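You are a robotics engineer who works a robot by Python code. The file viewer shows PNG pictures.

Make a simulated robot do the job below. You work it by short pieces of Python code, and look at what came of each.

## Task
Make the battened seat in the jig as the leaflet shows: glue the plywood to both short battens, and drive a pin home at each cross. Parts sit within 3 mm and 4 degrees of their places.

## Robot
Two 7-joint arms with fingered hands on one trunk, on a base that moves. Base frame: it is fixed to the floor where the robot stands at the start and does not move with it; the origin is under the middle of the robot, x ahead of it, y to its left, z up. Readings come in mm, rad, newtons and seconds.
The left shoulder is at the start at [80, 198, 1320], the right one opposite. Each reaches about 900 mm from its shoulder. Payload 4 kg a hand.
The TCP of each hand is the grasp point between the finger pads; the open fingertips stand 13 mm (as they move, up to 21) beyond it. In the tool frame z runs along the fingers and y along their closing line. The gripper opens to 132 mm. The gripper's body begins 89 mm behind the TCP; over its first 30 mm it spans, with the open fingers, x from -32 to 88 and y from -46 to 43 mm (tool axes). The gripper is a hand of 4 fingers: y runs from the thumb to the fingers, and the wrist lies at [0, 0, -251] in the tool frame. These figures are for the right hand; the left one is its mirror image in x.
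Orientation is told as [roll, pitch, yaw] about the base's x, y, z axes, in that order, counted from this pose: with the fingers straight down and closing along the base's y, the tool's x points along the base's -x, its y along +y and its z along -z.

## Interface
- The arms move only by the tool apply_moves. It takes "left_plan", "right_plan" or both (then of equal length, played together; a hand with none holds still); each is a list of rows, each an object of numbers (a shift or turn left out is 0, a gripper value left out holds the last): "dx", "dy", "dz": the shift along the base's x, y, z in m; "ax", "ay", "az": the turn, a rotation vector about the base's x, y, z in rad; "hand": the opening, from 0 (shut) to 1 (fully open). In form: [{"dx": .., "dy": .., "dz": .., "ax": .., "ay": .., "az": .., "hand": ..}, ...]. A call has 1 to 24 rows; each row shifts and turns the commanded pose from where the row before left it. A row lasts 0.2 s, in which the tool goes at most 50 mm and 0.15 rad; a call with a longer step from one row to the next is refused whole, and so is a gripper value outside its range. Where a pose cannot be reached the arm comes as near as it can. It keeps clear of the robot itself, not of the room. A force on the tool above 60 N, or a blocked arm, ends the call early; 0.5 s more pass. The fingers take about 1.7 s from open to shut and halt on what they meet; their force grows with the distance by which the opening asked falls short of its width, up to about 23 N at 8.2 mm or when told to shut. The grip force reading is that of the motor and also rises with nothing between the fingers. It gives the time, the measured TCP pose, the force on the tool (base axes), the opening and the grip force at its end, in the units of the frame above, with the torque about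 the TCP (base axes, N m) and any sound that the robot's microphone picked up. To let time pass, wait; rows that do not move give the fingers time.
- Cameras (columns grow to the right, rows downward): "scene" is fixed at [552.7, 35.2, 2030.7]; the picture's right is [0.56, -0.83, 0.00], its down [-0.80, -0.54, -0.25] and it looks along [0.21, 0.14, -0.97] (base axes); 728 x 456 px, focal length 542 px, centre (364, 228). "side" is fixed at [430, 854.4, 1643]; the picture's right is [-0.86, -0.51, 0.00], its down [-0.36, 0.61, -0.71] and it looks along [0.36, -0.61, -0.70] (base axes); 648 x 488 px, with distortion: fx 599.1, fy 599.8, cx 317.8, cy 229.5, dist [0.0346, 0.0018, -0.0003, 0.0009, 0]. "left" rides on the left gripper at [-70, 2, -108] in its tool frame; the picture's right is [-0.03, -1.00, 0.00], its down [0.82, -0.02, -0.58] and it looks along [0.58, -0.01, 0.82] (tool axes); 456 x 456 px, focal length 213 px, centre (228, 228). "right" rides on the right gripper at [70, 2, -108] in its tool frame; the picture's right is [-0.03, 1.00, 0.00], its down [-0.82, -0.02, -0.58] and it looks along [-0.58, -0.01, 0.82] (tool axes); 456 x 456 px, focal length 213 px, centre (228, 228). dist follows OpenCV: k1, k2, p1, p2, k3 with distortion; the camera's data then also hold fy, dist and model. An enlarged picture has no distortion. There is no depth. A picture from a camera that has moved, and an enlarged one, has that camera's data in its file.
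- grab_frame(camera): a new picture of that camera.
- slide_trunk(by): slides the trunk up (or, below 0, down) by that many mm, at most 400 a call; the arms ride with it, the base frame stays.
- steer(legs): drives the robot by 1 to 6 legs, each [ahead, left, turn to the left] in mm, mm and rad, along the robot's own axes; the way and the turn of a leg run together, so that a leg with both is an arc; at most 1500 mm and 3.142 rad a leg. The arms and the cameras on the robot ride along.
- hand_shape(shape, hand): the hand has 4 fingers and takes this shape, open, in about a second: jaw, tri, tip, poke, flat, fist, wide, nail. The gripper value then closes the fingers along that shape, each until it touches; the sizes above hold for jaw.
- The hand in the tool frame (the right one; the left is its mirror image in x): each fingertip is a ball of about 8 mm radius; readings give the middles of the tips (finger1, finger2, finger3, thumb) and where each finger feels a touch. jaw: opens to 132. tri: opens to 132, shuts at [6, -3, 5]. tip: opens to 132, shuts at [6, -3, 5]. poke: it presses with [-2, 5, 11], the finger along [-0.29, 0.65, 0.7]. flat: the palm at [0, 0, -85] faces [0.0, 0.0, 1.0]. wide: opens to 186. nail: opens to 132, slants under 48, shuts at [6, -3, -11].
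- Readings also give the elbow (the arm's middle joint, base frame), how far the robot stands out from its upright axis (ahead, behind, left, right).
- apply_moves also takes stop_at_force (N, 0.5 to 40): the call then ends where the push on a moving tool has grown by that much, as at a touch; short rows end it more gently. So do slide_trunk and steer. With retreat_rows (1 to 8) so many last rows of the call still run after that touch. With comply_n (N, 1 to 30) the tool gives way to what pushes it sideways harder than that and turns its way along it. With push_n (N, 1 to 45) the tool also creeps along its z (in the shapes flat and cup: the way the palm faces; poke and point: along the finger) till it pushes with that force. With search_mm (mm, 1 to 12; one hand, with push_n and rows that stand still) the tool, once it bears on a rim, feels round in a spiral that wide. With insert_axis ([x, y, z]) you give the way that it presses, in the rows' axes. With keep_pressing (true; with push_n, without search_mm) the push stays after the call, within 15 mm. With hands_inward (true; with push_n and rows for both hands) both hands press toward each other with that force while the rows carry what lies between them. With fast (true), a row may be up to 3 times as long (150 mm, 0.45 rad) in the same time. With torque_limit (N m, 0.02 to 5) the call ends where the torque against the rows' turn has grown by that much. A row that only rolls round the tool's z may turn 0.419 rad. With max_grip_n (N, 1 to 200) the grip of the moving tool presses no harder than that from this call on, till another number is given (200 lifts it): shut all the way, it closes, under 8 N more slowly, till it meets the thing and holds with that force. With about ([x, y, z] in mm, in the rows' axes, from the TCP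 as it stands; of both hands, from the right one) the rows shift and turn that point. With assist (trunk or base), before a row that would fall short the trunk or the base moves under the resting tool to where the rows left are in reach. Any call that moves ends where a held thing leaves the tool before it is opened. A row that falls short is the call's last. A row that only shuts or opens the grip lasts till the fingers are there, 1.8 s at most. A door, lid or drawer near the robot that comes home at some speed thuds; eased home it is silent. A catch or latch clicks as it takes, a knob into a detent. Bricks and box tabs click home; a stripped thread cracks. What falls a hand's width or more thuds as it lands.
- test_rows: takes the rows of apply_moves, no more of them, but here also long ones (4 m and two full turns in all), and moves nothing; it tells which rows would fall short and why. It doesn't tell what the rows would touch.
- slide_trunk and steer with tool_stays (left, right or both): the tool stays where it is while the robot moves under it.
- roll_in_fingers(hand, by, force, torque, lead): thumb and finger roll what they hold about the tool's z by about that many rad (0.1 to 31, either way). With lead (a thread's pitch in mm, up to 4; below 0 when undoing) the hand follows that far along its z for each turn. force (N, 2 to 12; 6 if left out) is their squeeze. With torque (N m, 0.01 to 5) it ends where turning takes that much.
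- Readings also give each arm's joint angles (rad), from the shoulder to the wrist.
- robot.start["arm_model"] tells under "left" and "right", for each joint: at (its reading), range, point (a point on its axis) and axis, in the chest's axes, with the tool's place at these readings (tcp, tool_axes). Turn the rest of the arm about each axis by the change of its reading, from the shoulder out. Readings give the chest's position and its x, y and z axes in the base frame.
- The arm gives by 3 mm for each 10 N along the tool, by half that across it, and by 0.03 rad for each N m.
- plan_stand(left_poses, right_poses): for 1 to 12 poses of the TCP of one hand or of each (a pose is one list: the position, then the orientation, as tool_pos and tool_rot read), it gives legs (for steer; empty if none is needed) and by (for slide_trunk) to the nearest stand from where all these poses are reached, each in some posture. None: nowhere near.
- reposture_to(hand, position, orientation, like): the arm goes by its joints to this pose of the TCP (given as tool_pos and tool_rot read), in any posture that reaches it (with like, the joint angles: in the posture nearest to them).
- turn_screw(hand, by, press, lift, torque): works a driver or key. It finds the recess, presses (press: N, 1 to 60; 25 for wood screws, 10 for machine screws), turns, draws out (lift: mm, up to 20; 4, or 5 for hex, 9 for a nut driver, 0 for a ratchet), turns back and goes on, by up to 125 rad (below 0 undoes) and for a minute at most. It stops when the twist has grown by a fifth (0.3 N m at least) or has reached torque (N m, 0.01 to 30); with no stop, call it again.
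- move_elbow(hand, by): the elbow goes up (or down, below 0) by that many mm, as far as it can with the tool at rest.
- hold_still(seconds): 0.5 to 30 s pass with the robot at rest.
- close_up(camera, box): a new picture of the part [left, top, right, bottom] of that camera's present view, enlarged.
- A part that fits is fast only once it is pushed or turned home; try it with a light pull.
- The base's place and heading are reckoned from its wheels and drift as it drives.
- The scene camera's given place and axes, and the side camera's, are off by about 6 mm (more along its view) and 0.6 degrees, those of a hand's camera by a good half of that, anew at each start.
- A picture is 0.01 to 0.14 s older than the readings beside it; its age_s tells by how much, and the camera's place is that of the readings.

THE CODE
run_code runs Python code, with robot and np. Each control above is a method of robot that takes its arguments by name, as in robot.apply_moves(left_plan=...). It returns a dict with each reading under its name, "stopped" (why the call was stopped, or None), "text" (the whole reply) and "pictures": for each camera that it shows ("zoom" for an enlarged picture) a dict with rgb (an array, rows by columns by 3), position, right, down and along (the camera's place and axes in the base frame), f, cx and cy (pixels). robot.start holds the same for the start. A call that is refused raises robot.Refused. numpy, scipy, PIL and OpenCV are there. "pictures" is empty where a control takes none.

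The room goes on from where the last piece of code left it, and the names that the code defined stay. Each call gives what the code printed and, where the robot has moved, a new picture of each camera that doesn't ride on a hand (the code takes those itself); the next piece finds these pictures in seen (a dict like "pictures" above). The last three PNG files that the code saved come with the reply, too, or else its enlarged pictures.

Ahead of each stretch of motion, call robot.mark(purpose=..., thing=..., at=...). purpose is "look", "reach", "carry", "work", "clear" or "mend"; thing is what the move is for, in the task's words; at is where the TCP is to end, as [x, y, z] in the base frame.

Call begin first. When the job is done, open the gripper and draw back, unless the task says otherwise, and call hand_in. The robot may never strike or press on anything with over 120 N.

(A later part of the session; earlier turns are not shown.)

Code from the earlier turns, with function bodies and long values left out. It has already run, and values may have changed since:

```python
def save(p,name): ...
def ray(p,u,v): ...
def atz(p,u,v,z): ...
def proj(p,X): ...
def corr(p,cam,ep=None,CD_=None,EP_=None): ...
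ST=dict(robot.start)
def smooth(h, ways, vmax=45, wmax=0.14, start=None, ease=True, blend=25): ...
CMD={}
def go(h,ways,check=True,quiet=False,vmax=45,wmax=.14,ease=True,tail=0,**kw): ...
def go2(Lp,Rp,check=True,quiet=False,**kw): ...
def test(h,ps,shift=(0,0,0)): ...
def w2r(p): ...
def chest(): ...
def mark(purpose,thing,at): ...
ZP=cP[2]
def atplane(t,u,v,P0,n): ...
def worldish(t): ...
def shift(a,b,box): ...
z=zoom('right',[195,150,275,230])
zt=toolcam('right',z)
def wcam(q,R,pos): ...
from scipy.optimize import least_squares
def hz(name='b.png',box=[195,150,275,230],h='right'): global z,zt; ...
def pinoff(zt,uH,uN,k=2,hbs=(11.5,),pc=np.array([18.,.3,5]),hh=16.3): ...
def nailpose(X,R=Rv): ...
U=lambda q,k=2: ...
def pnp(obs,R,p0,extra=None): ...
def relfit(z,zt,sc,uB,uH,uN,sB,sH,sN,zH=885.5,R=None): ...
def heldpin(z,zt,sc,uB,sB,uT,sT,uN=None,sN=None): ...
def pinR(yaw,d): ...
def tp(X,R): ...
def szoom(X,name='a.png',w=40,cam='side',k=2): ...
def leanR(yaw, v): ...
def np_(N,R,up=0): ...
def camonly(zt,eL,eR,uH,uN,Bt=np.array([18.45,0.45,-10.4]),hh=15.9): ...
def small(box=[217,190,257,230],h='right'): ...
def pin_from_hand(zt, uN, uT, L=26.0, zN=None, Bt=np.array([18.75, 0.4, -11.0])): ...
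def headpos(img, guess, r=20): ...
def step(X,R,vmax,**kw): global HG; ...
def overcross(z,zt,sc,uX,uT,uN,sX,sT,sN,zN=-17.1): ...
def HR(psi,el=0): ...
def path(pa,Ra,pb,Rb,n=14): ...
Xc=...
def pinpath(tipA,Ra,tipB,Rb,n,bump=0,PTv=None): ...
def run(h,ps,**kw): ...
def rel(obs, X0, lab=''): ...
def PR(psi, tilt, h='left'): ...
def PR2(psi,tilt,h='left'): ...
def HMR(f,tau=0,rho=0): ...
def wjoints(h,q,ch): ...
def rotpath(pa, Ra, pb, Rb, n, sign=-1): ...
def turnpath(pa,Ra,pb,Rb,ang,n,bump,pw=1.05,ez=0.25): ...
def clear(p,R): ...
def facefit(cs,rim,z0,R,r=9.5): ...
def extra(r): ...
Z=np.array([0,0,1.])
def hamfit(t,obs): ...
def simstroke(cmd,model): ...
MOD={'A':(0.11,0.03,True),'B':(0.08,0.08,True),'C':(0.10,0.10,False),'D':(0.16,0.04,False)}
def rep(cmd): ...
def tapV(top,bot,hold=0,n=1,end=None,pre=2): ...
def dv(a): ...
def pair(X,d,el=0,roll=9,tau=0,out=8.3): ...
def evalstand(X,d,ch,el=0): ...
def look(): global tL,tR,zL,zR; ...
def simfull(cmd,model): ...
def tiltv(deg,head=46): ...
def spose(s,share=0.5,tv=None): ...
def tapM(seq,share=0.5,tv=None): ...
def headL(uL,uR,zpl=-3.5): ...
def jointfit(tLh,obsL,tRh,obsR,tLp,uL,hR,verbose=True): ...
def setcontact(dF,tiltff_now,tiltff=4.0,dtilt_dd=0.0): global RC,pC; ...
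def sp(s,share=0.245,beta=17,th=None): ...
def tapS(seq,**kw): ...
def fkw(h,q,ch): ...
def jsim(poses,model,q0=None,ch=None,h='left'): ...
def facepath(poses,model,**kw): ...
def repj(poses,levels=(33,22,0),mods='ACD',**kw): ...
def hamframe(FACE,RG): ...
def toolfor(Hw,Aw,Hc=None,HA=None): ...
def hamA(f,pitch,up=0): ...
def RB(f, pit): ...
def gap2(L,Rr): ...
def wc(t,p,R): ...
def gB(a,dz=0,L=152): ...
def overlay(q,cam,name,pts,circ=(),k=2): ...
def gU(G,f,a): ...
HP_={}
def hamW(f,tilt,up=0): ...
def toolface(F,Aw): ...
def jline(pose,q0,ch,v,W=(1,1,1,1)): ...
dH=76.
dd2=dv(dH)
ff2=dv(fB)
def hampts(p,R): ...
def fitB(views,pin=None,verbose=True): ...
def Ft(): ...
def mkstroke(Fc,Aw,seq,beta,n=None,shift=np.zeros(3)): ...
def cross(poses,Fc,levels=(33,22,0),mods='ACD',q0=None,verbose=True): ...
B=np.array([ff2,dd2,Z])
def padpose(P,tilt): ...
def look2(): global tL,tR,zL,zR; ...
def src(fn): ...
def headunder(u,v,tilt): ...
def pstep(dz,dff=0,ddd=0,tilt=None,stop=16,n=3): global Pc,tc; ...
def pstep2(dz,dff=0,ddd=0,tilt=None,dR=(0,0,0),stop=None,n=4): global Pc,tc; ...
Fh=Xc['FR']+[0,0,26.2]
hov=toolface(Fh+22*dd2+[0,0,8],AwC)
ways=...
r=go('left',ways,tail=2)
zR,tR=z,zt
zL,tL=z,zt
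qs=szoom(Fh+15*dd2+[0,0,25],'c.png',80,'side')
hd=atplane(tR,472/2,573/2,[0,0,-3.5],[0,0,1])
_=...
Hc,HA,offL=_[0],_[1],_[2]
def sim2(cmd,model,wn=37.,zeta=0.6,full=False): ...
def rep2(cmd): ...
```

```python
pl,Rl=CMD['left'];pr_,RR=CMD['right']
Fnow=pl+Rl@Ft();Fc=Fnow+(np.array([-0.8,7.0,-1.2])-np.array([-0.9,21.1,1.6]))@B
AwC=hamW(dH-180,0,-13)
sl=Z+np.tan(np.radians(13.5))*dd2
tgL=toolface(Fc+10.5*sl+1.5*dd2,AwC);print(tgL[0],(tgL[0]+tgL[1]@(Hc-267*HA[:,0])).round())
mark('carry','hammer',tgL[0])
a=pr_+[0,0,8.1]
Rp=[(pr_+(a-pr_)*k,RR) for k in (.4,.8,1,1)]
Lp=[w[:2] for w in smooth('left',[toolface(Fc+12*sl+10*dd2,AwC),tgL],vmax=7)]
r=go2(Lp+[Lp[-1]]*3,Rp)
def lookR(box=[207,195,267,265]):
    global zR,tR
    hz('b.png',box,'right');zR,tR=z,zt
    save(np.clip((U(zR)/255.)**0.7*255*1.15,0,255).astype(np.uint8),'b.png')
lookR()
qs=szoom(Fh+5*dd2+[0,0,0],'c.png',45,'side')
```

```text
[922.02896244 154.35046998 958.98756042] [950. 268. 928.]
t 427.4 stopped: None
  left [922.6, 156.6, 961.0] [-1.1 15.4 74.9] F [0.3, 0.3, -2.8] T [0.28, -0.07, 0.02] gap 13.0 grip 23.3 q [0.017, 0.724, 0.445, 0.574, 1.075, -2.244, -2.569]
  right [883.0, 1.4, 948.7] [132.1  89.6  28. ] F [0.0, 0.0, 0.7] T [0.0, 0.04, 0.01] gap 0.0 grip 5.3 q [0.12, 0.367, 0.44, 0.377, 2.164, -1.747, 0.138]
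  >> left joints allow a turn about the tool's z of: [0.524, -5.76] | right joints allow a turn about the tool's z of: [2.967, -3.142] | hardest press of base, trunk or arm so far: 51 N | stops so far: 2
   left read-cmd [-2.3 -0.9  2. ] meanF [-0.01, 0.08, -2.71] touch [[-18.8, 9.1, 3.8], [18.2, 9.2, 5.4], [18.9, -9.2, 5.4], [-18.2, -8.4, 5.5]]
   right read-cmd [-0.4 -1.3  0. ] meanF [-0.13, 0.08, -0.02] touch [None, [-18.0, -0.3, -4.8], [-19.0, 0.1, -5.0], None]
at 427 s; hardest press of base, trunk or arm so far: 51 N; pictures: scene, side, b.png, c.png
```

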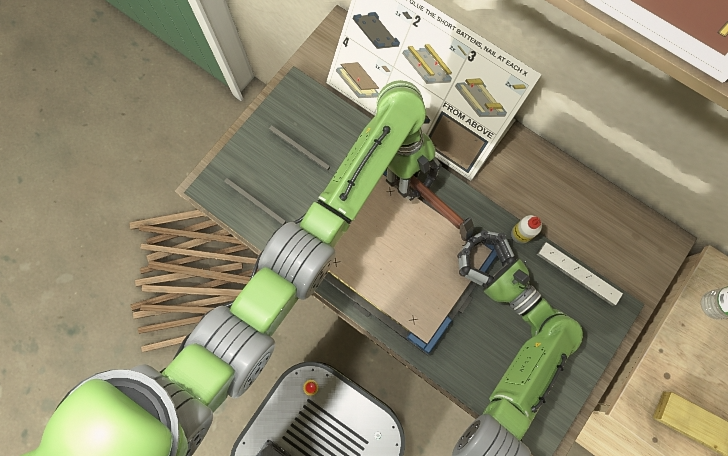

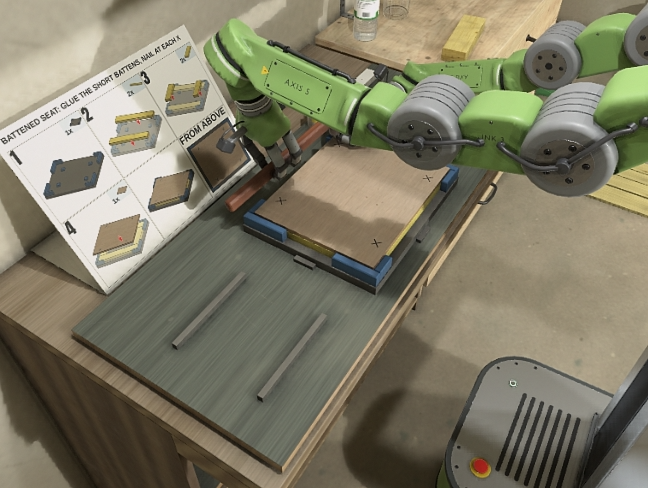

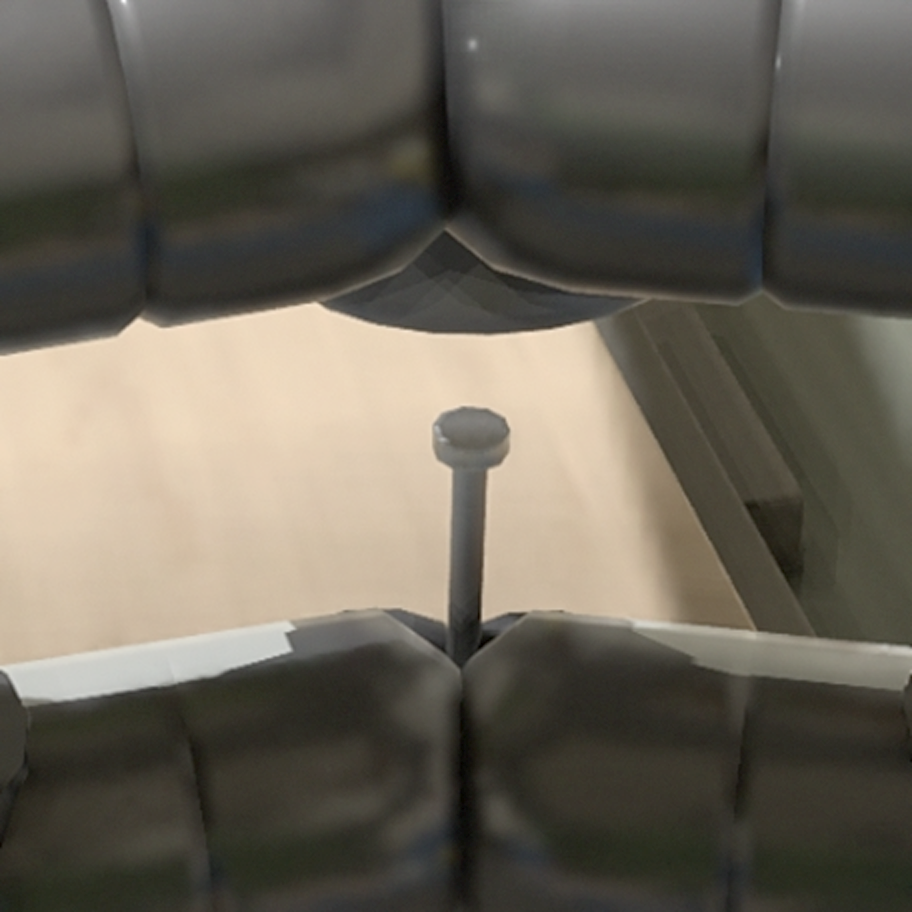

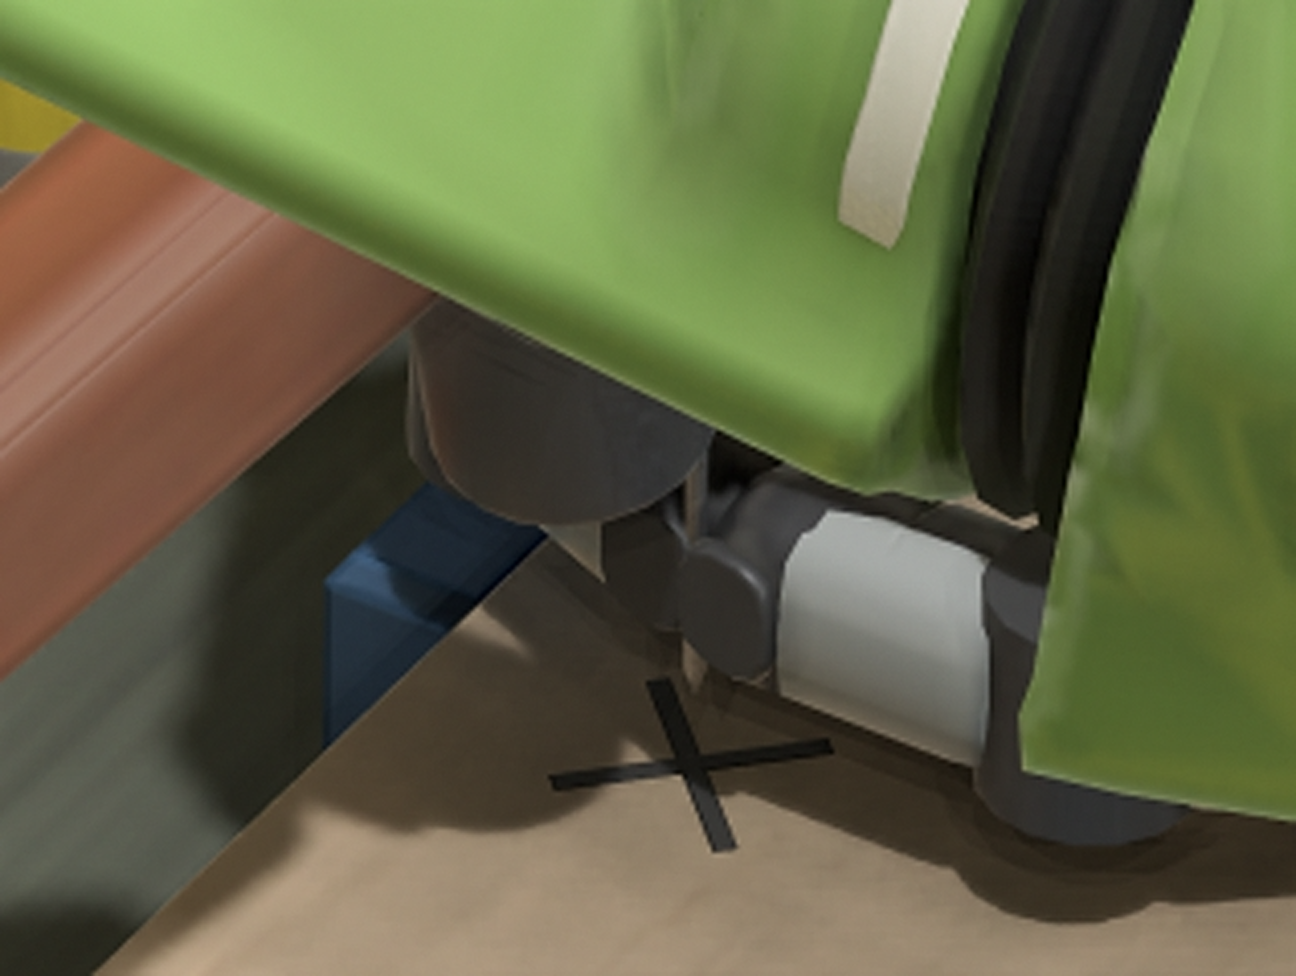

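```python
def rimfit(ptsR,ptsS,refT,refS,Aw,rad=9.75,x0=(0,7,0)):
    """face centre in the right tool frame; refT: a point in the right tool frame seen at refS in the side picture"""
    pr_,RR=CMD['right'];cS=corr(qs,'side')
    Xw=pr_+RR@refT;o,d=ray(cS,refS[0]/2,refS[1]/2);off=o+d*((Xw-o)@d)-Xw
    th=np.linspace(0,2*np.pi,721);ring=(Aw@np.array([rad*np.cos(th),rad*np.sin(th),0*th])).T
    def pj(c,P):
        q=P-np.array(c['position']);zc=q@np.array(c['along']);return 2*np.c_[c['cx']+c['f']*(q@np.array(c['right']))/zc,c['cy']+c['f']*(q@np.array(c['down']))/zc]
    def f(x):
        Pw=pr_+RR@x+ring;a=pj(tR,(Pw-pr_)@RR);b=pj(cS,Pw+off)
        return np.r_[[np.linalg.norm(a-p,axis=1).min()/3 for p in ptsR],[np.linalg.norm(b-p,axis=1).min()/3 for p in ptsS]]
    best=None
    for dz in (-2,0,2):
        s=least_squares(f,np.array([x0[2]+dz,x0[0],x0[1]-dz]),diff_step=None,x_scale=1.,method='lm') if 0 else __import__('scipy.optimize').optimize.minimize(lambda x:(f(x)**2).sum(),np.array([x0[2]+dz,x0[0],x0[1]-dz]),method='Nelder-Mead',options=dict(xatol=.01,initial_simplex=np.array([x0[2]+dz,x0[0],x0[1]-dz])+np.r_[np.zeros((1,3)),np.eye(3)]))
        if best is None or s.fun<best.fun: best=s
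    print('face centre in right tool (x up,y ff,z dd)',best.x.round(2),'res',f(best.x).round(1),'off',off.round(1));return best.x
hd=atplane(tR,471/2,428/2,[0,0,-3.5],[0,0,1]);print('head',hd.round(2))
Fr=rimfit([(320,302),(390,326),(480,333),(560,323),(645,297)],[(432,465),(470,503),(555,524),(640,508),(690,470)],hd+[-26.2,-1.0,0],(696,692),AwC,x0=(0,7,0))
```

```text
head [-2.79  1.09 -3.5 ]
face centre in right tool (x up,y ff,z dd) [-1.07  1.77  8.06] res [2.  0.5 1.2 0.2 0.4 0.6 0.5 0.6 1.  0.8] off [-0.2 -0.5  0.4]
at 427 s; hardest press of base, trunk or arm so far: 51 N; pictures: none, as the robot has not moved
```

```python
pl,Rl=CMD['left'];Fnow=pl+Rl@Ft()
Fc=Fnow+(np.array([0.0,7.2,-1.2])-np.array([0.7,11.56,7.9]))@B
def cross2(poses,Fc,mods='ACD'):
    for m in mods:
        out,Q=jsim(poses,MOD[m]);P=np.array([B@(p+R@Ft()-Fc) for p,R in out]);kt=P[:int(0.4/0.002),2].argmax();k=kt+np.argmax(P[kt:,2]<=0);kb=P[:,2].argmin()
        print(m,'top',P[kt].round(1),'hit',P[k].round(1),'v',((P[k]-P[k-1])/2).round(2),'bot',P[kb].round(1),'after',P[kb+P[kb:,2].argmax()].round(1))
seq=[9,47,-58,66,14,8,8,8]
ps,q,dq=mkstroke(Fc,AwC,seq,14);print(dq.round(4)*100,[np.linalg.norm(a[0]-b[0]).round() for a,b in zip(ps[:-1],ps[1:])])
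cross2(ps,Fc);rep2(seq)
print(test('left',ps)['text'].split('\n')[0])
```

```text
[ 0.05  0.09  0.71 -0.98  0.    0.    0.  ] [np.float64(40.0), np.float64(96.0), np.float64(114.0), np.float64(58.0), np.float64(6.0), np.float64(0.0), np.float64(0.0)]
A top [-8.2  4.8 32. ] hit [-12.6  -5.3  -0. ] v [-0.02 -0.11 -0.36] bot [-15.3 -10.4 -15.4] after [-17.8   2.7  39.5]
C top [-6.8  4.4 28.5] hit [-11.8  -5.2  -0.5] v [-0.03 -0.08 -0.28] bot [-14.4  -8.2  -8. ] after [-16.7   1.4  33.8]
D top [-6.7  4.5 29.3] hit [-11.4  -5.   -0.4] v [-0.02 -0.09 -0.28] bot [-13.2  -8.   -9. ] after [-16.8   1.4  33.9]
[9, 47, -58, 66, 14, 8, 8, 8] A top 32 bot -21 v 0.39 | B top 30 bot -18 v 0.36 | C top 29 bot -13 v 0.33 | D top 29 bot -13 v 0.34 |
every row is in reach
at 427 s; hardest press of base, trunk or arm so far: 51 N; pictures: scene, side
```

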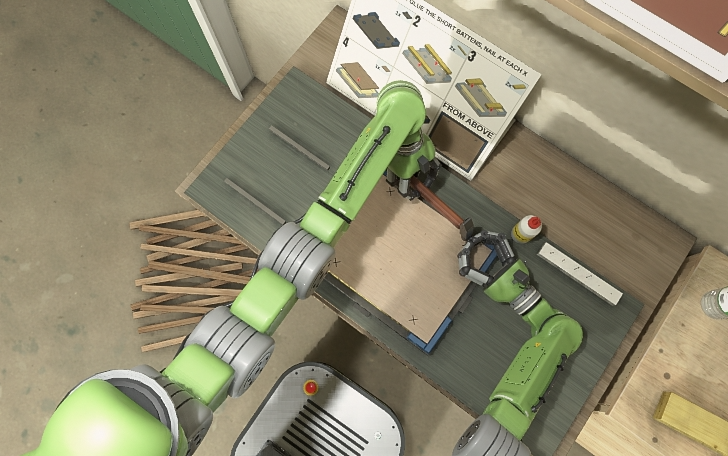

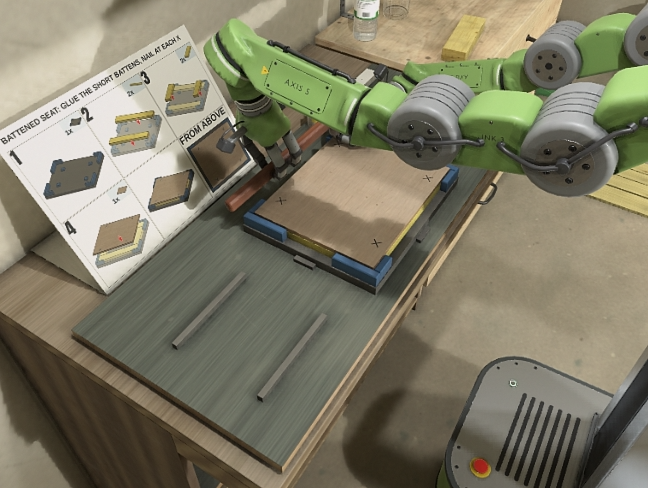

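```python
def cstroke(Fc,Aw,seq,beta,n=None,shift=np.zeros(3)):
    n=dd2 if n is None else n
    v=Z+np.tan(np.radians(beta))*n
    return [toolface(Fc+shift+s*v,Aw) for s in seq]
ps=cstroke(Fc,AwC,seq,14)
cross2(ps,Fc)
out,Q=jsim(ps,MOD['A']);print(Q.round(2))
print(chest(),ST['left_elbow'])
```

```text
A top [ 0.3  7.4 30.5] hit [ 1.4 -0.9 -0.3] v [ 0.01 -0.1  -0.37] bot [  1.5  -6.  -20.2] after [ 0.9  8.4 36.9]
C top [ 0.3  6.6 27.2] hit [ 1.5 -1.1 -0.4] v [ 0.01 -0.08 -0.29] bot [  1.5  -4.  -12.1] after [ 1.1  6.9 31.3]
D top [ 0.2  6.8 28. ] hit [ 1.4 -0.9 -0.2] v [ 0.01 -0.08 -0.3 ] bot [  1.6  -4.2 -12.7] after [ 1.1  6.8 31.3]
[[ 0.01  0.76  0.41  0.56  1.06 -2.22 -2.59]
 [ 0.02  0.76  0.45  0.54  1.09 -2.28 -2.55]
 [ 0.03  0.77  0.49  0.52  1.13 -2.33 -2.51]
 [ 0.01  0.76  0.36  0.58  1.03 -2.18 -2.62]
 [-0.01  0.8   0.2   0.57  0.92 -1.99 -2.74]
 [ 0.01  0.76  0.36  0.59  1.06 -2.22 -2.59]
 [ 0.04  0.79  0.49  0.54  1.19 -2.41 -2.46]
 [ 0.03  0.77  0.43  0.58  1.14 -2.34 -2.51]
 [ 0.02  0.77  0.37  0.61  1.08 -2.26 -2.56]
 [ 0.01  0.77  0.36  0.61  1.08 -2.25 -2.57]
 [ 0.01  0.77  0.36  0.61  1.07 -2.24 -2.57]
 [ 0.01  0.77  0.36  0.61  1.07 -2.24 -2.57]
 [ 0.01  0.77  0.36  0.61  1.07 -2.24 -2.57]
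 [ 0.01  0.77  0.36  0.61  1.07 -2.24 -2.57]
 [ 0.01  0.77  0.36  0.61  1.07 -2.24 -2.57]]
(np.float64(268.1212265957941), np.float64(4.826030553983655), np.float64(1345.1000000000001), np.float64(0.720378979961259)) [623.4, 216.0, 1184.8]
at 427 s; hardest press of base, trunk or arm so far: 51 N; pictures: none, as the robot has not moved
```

```python
sh=-1.3*ff2+0.8*dd2
def tap(seq,beta=14,shift=sh,rest=8,nrest=3,pre=None):
    ps=([] if pre is None else cstroke(Fc,AwC,pre,beta))+cstroke(Fc,AwC,seq,beta,shift=shift)+cstroke(Fc,AwC,[rest]*nrest,beta)
    mark('work','pin',toolface(Fc,AwC)[0])
    t0=ST['t']
    r=run('left',ps,fast=True)
    print('rows',len(ps),'dt',round(r['t']-t0,2),'| right',r['right_tool_pos'],r.get('right_mean force'),r.get('right_touch'),r['chest position'],extra(r))
    return r
r=tap([47,-58,66,16],pre=[9],rest=9)
lookR()
qs=szoom(Fh+5*dd2+[0,0,0],'c.png',45,'side')
```

```text
t 429.2 stopped: None
  left [922.8, 156.3, 961.3] [-1.3 15.6 74.9] F [0.2, -0.4, -3.0] T [0.25, -0.09, 0.0] gap 13.7 grip 23.2 q [0.017, 0.749, 0.377, 0.63, 1.093, -2.267, -2.55]
  >> left joints allow a turn about the tool's z of: [0.524, -5.76] | hardest press of base, trunk or arm so far: 51 N | stops so far: 2
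 tips [[-18.1, 12.6, 3.5], [17.8, 12.9, 3.6], [18.2, -14.1, 5.4], [-17.2, -14.3, 5.6]] touch [[-17.8, 8.3, 2.5], [18.6, 8.2, 5.1], [17.9, -8.8, 5.4], [-17.9, -9.9, 4.9]] meanF [0.36, -0.46, -2.39]
rows 8 dt 1.8 | right [884.1, 1.6, 950.3] [0.3, -0.13, 0.1] [None, [-19.7, 0.1, -4.9], [-17.6, -1.6, -5.1], None] [269.2, 8.8, 1347.3] ['t: 429.2', 'hardest press of base, trunk or arm so far: 51 N', 'stops so far: 2']
at 429 s; hardest press of base, trunk or arm so far: 51 N; pictures: scene, side, b.png, c.png
```

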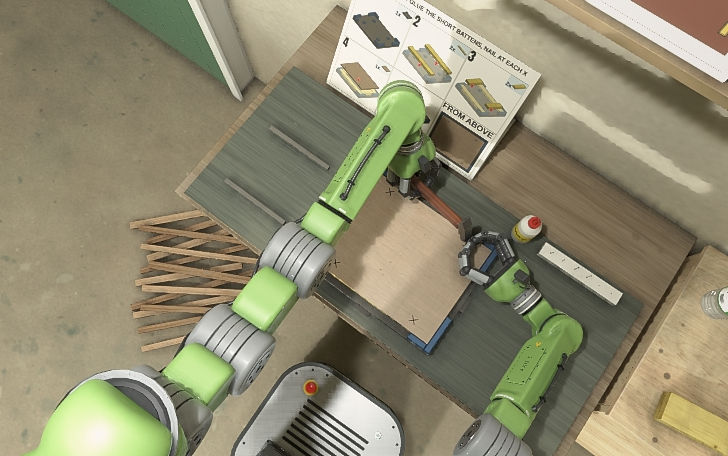

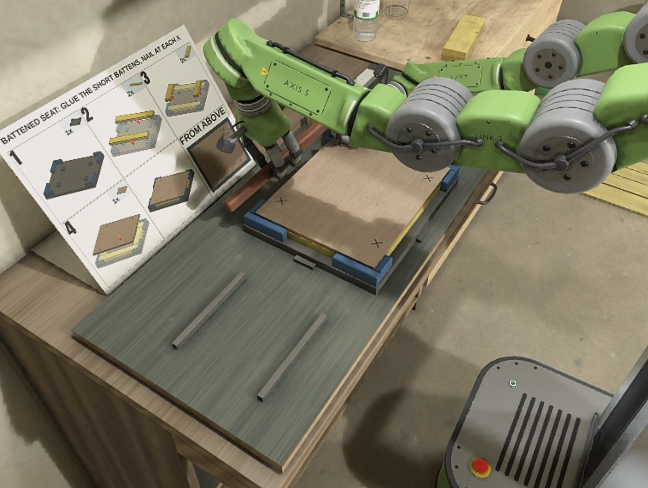

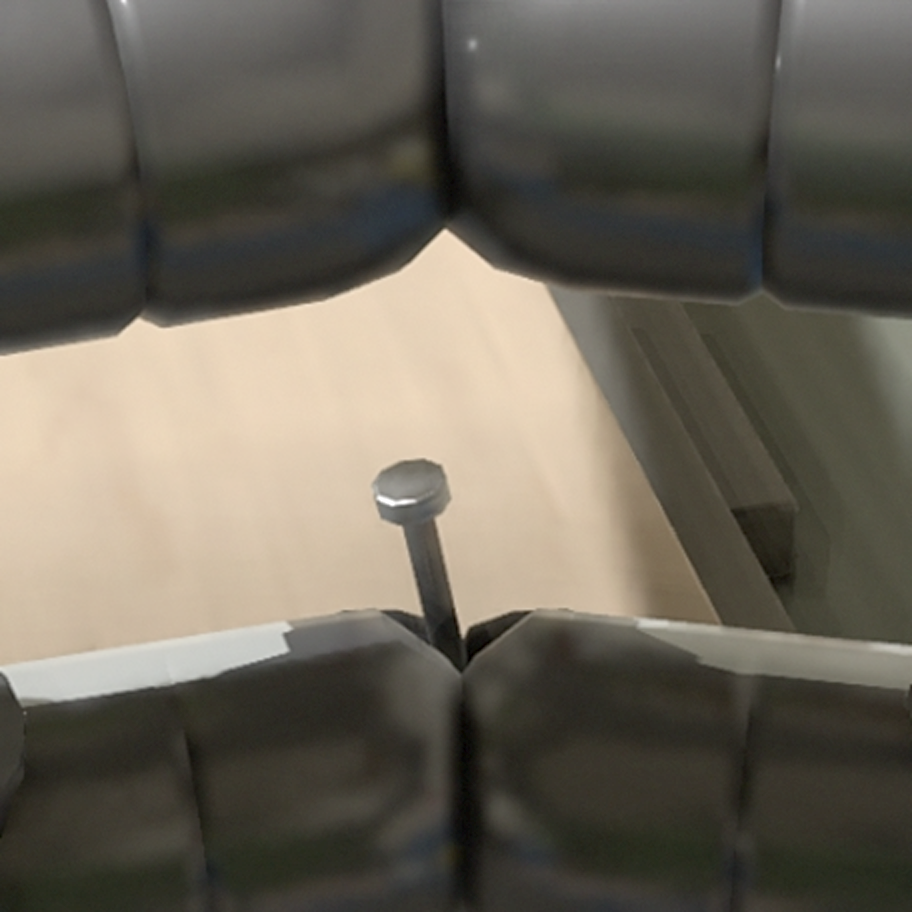

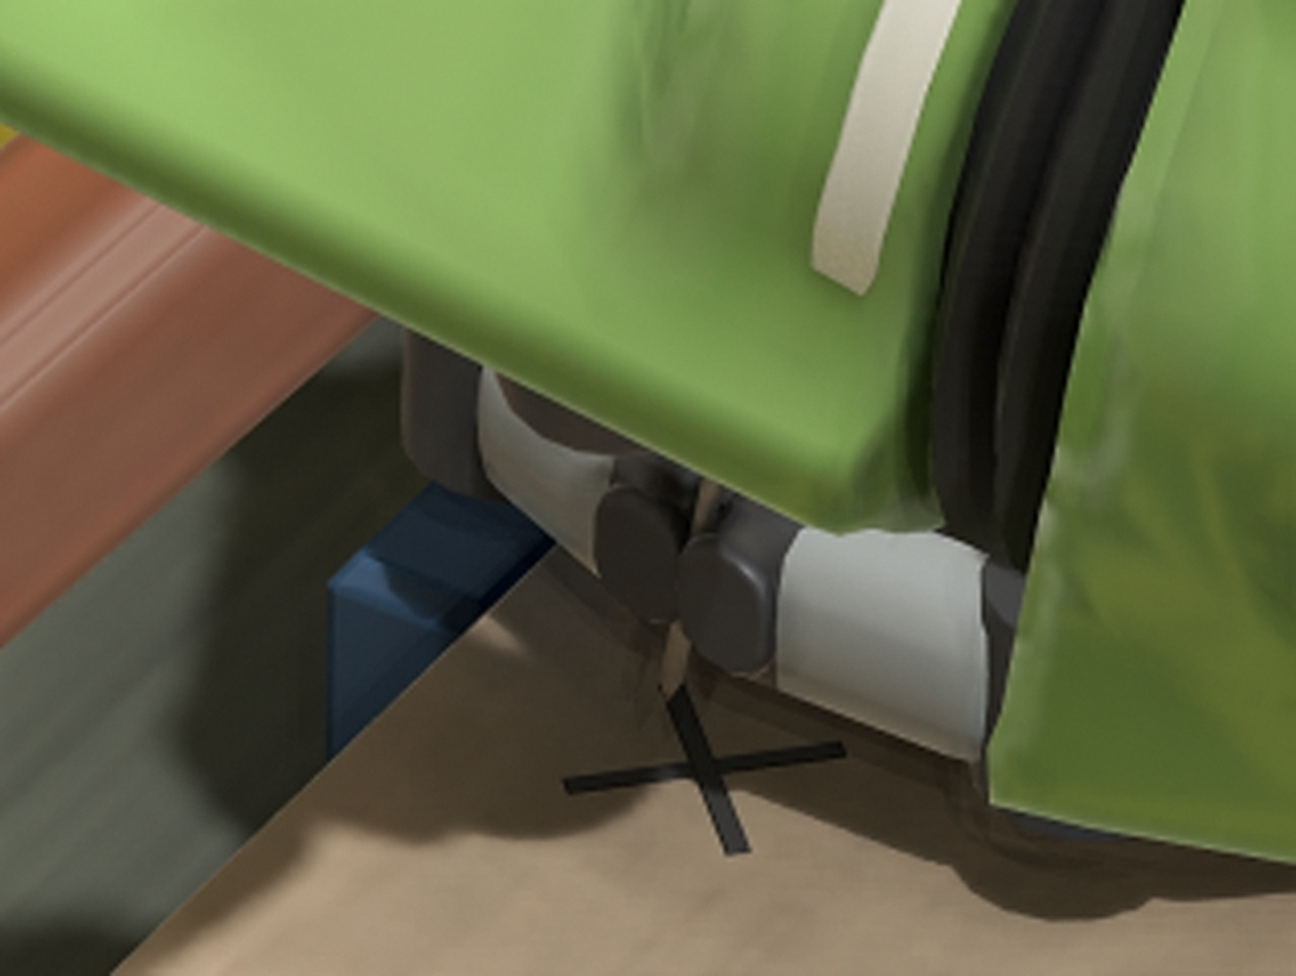

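```python
qa=szoom(Xc['NR'],'a.png',50,'scene');qb=szoom(Xc['NL']+[0,0,0],'b.png',50,'side');
qc_=szoom(np.array([915,190,925.]),'c.png',130,'side')
print(Xc)
for q,k,n in((qa,'scene','NR'),(qb,'side','NL')): print(n,np.array(proj(corr(q,k),Xc[n]))*2)
print('FL',np.array(proj(corr(qc_,'side'),Xc['FL']))*2)
```

```text
{'FL': array([888.2       , 195.4       , 913.50080869]), 'FR': array([880.2       ,  -4.4       , 913.50080869]), 'NL': array([693.3       , 203.2       , 913.50080869]), 'NR': array([685.3       ,   3.3       , 913.50080869])}
NR [728.38136399 455.68008458]
NL [649.15796841 487.80732821]
FL [758.2503903  602.40985346]
at 429 s; hardest press of base, trunk or arm so far: 51 N; pictures: a.png, b.png, c.png
```

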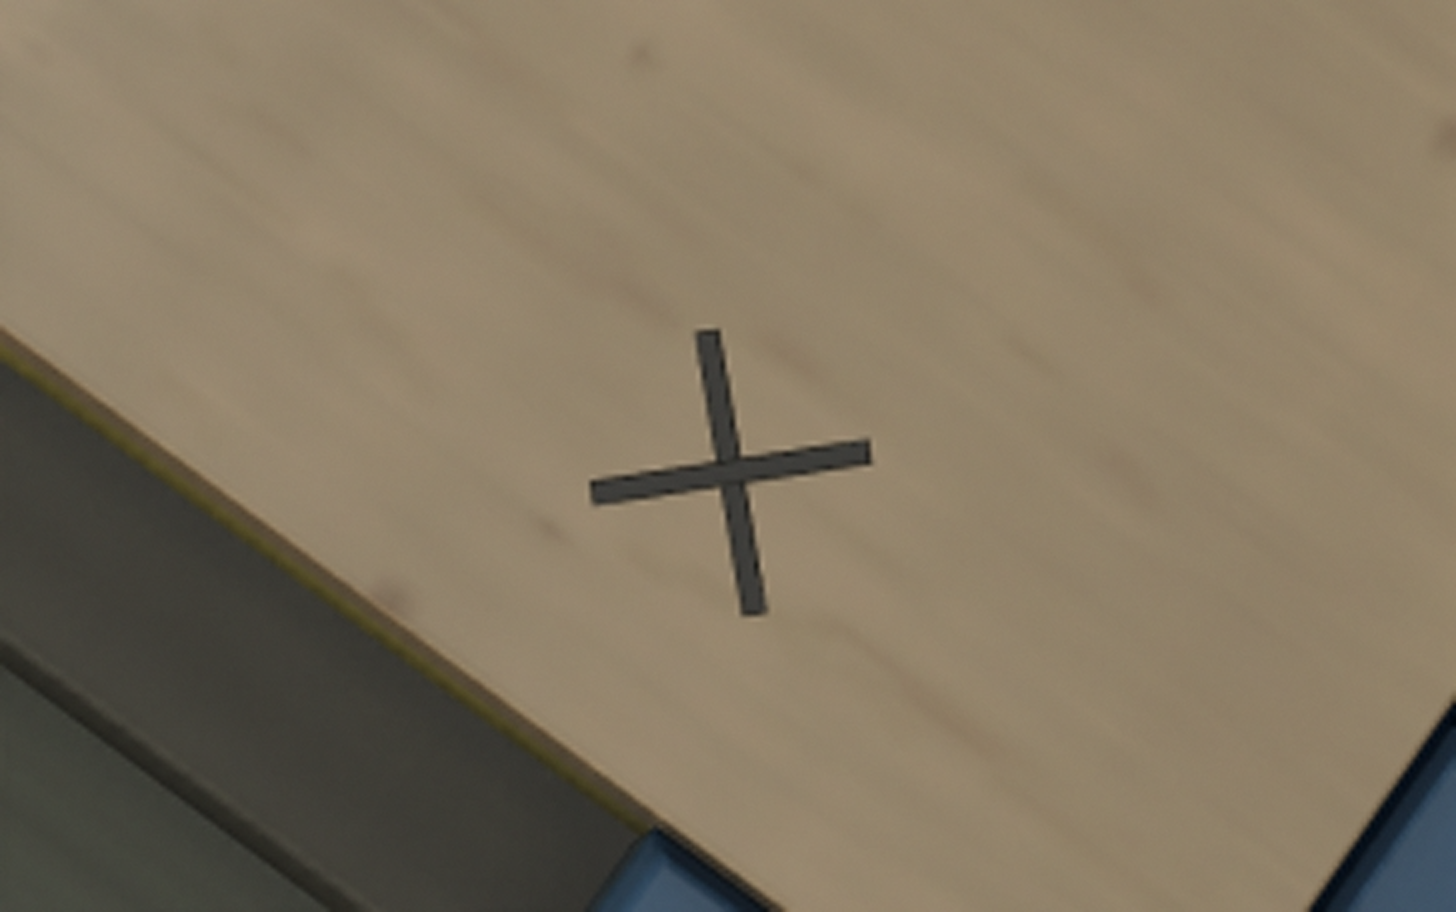

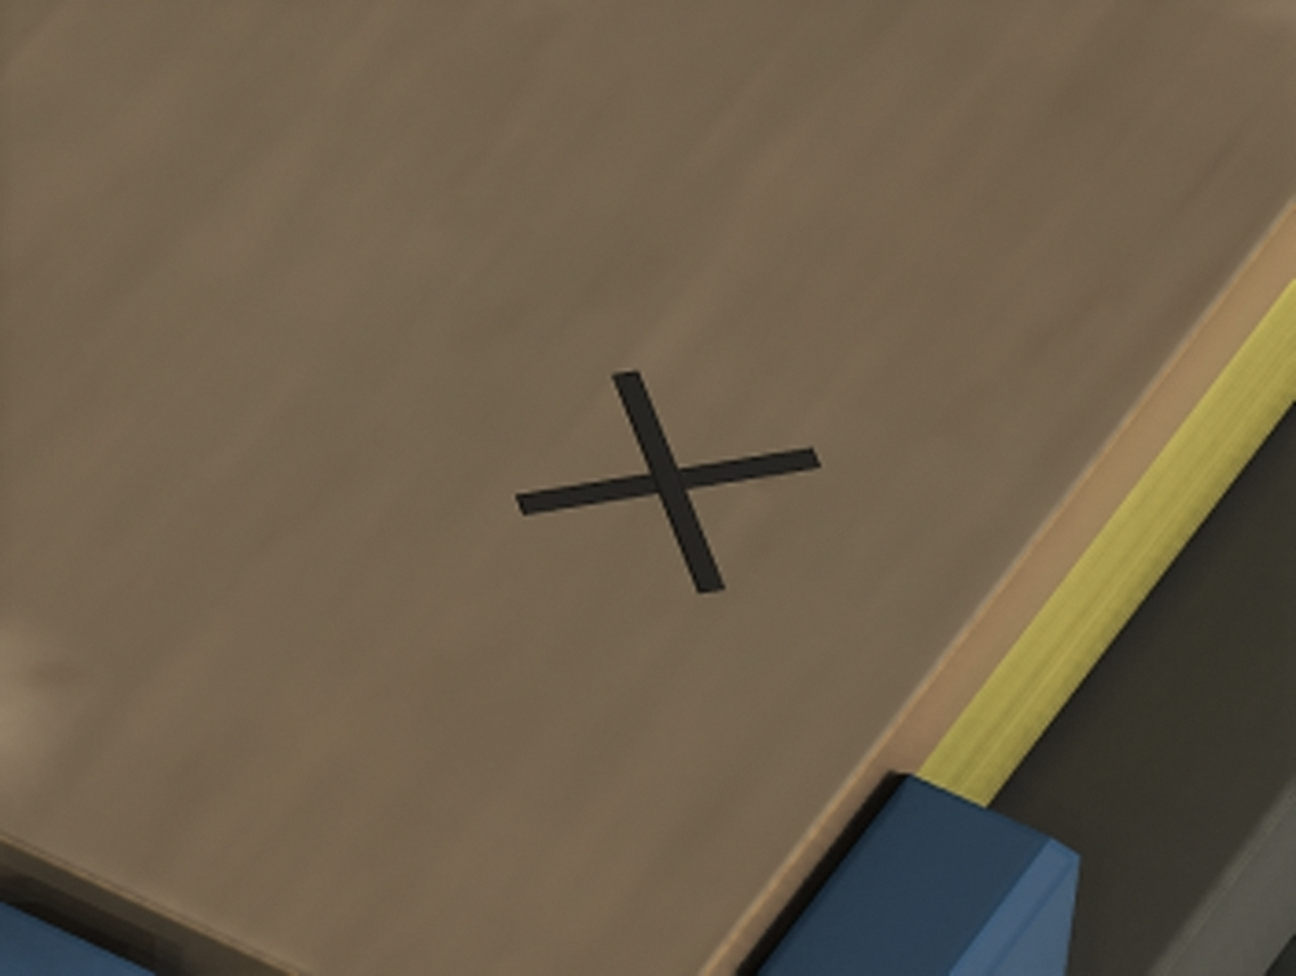

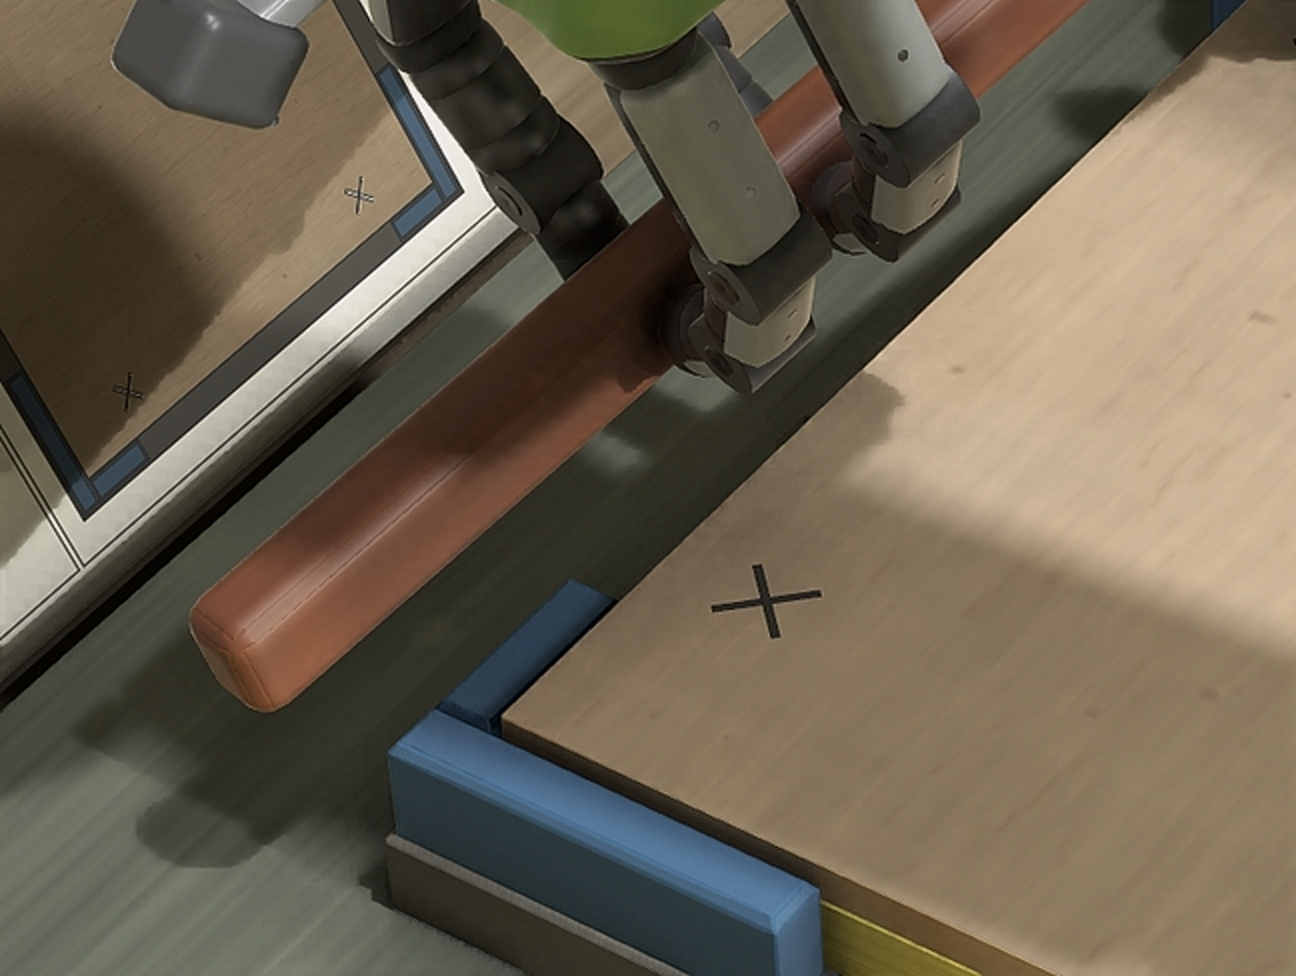

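```python
for q,k,n,uv in((qa,'scene','NR',(731,472)),(qb,'side','NL',(668,481)),(qc_,'side','FL',(766,601)),(qs,'side','FR',(705,769))):
    X=atz(corr(q,k),uv[0]/2,uv[1]/2,ZP);print(n,X.round(1),(X-Xc[n]).round(1))
cS=corr(qs,'side');hd=atplane(tR,410/2,482/2,[0,0,-3.5],[0,0,1]);print('head',hd.round(1))
gap=949.6+hd[0]-25.4-ZP;print('gap',gap)
tipw=atz(cS,669/2,700/2,ZP+gap)-atz(cS,705/2,769/2,ZP);print('tip-cross',(B@tipw).round(1))
pr_,RR=CMD['right']
a=pr_-np.r_[tipw[:2],0];b=a-[0,0,gap+2.0];c=b+3.9*ff2
Rp=[((pr_+a)/2,RR),(a,RR),(a,RR),((a+b)/2,RR),(b,RR),(b,RR),(b,RR),(b+(c-b)/3,RR),(b+(c-b)*2/3,RR),(c,RR),(c,RR),(c,RR),(c,RR)]
AwC=hamW(dH-180,0,-10.8)
tgL=toolface(Fc+0*sl+4.5*dd2,hamW(dH-180,0,-11.5))
Lp=[w[:2] for w in smooth('left',[toolface(Fc+9*sl+4*dd2,hamW(dH-180,0,-12.5)),tgL],vmax=3)];print(len(Lp))
mark('mend','pin',c)
r=go2(Lp,Rp)
lookR([202,175,272,265])
hz('a.png',[196,300,256,370],'left');zL,tL=z,zt
qs=szoom(Fh+5*dd2+[0,0,0],'c.png',45,'side')
```

```text
NR [684.5   2.5 913.5] [-0.8 -0.8  0. ]
NL [692.5 202.  913.5] [-0.8 -1.2  0. ]
FL [887.2 194.4 913.5] [-1. -1.  0.]
FR [879.1  -4.8 913.5] [-1.1 -0.4  0. ]
head [-5.7 -1.7 -3.5]
gap 4.988266693784908
tip-cross [2.7 0.9 5. ]
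5
t 431.9 stopped: None
  left [921.4, 155.8, 955.0] [-1.2 14.2 74.9] F [-0.8, -0.6, -2.0] T [0.29, -0.08, -0.02] gap 13.6 grip 23.1 q [0.009, 0.73, 0.38, 0.651, 1.063, -2.26, -2.552]
  right [885.7, -0.3, 943.9] [135.4  89.4  31.3] F [-1.0, -0.8, 5.8] T [0.0, 0.08, 0.03] gap 0.0 grip 4.8 q [0.122, 0.428, 0.374, 0.346, 2.173, -1.752, 0.101]
  >> left joints allow a turn about the tool's z of: [0.524, -5.76] | right joints allow a turn about the tool's z of: [2.967, -3.142] | hardest press of base, trunk or arm so far: 51 N | stops so far: 2
   left read-cmd [-2.8 -1.7  1.1] meanF [-0.11, 0.01, -2.94] touch [[-17.9, 8.0, 3.3], [18.1, 9.3, 4.8], [18.4, -9.0, 4.5], [-17.6, -9.1, 5.7]]
   right read-cmd [ 1.4 -1.8  2.2] meanF [-1.17, 0.52, 5.49] touch [None, [-18.0, -0.3, -3.5], [-18.7, -1.6, -5.2], None]
at 432 s; hardest press of base, trunk or arm so far: 51 N; pictures: scene, side, b.png, a.png, c.png
```

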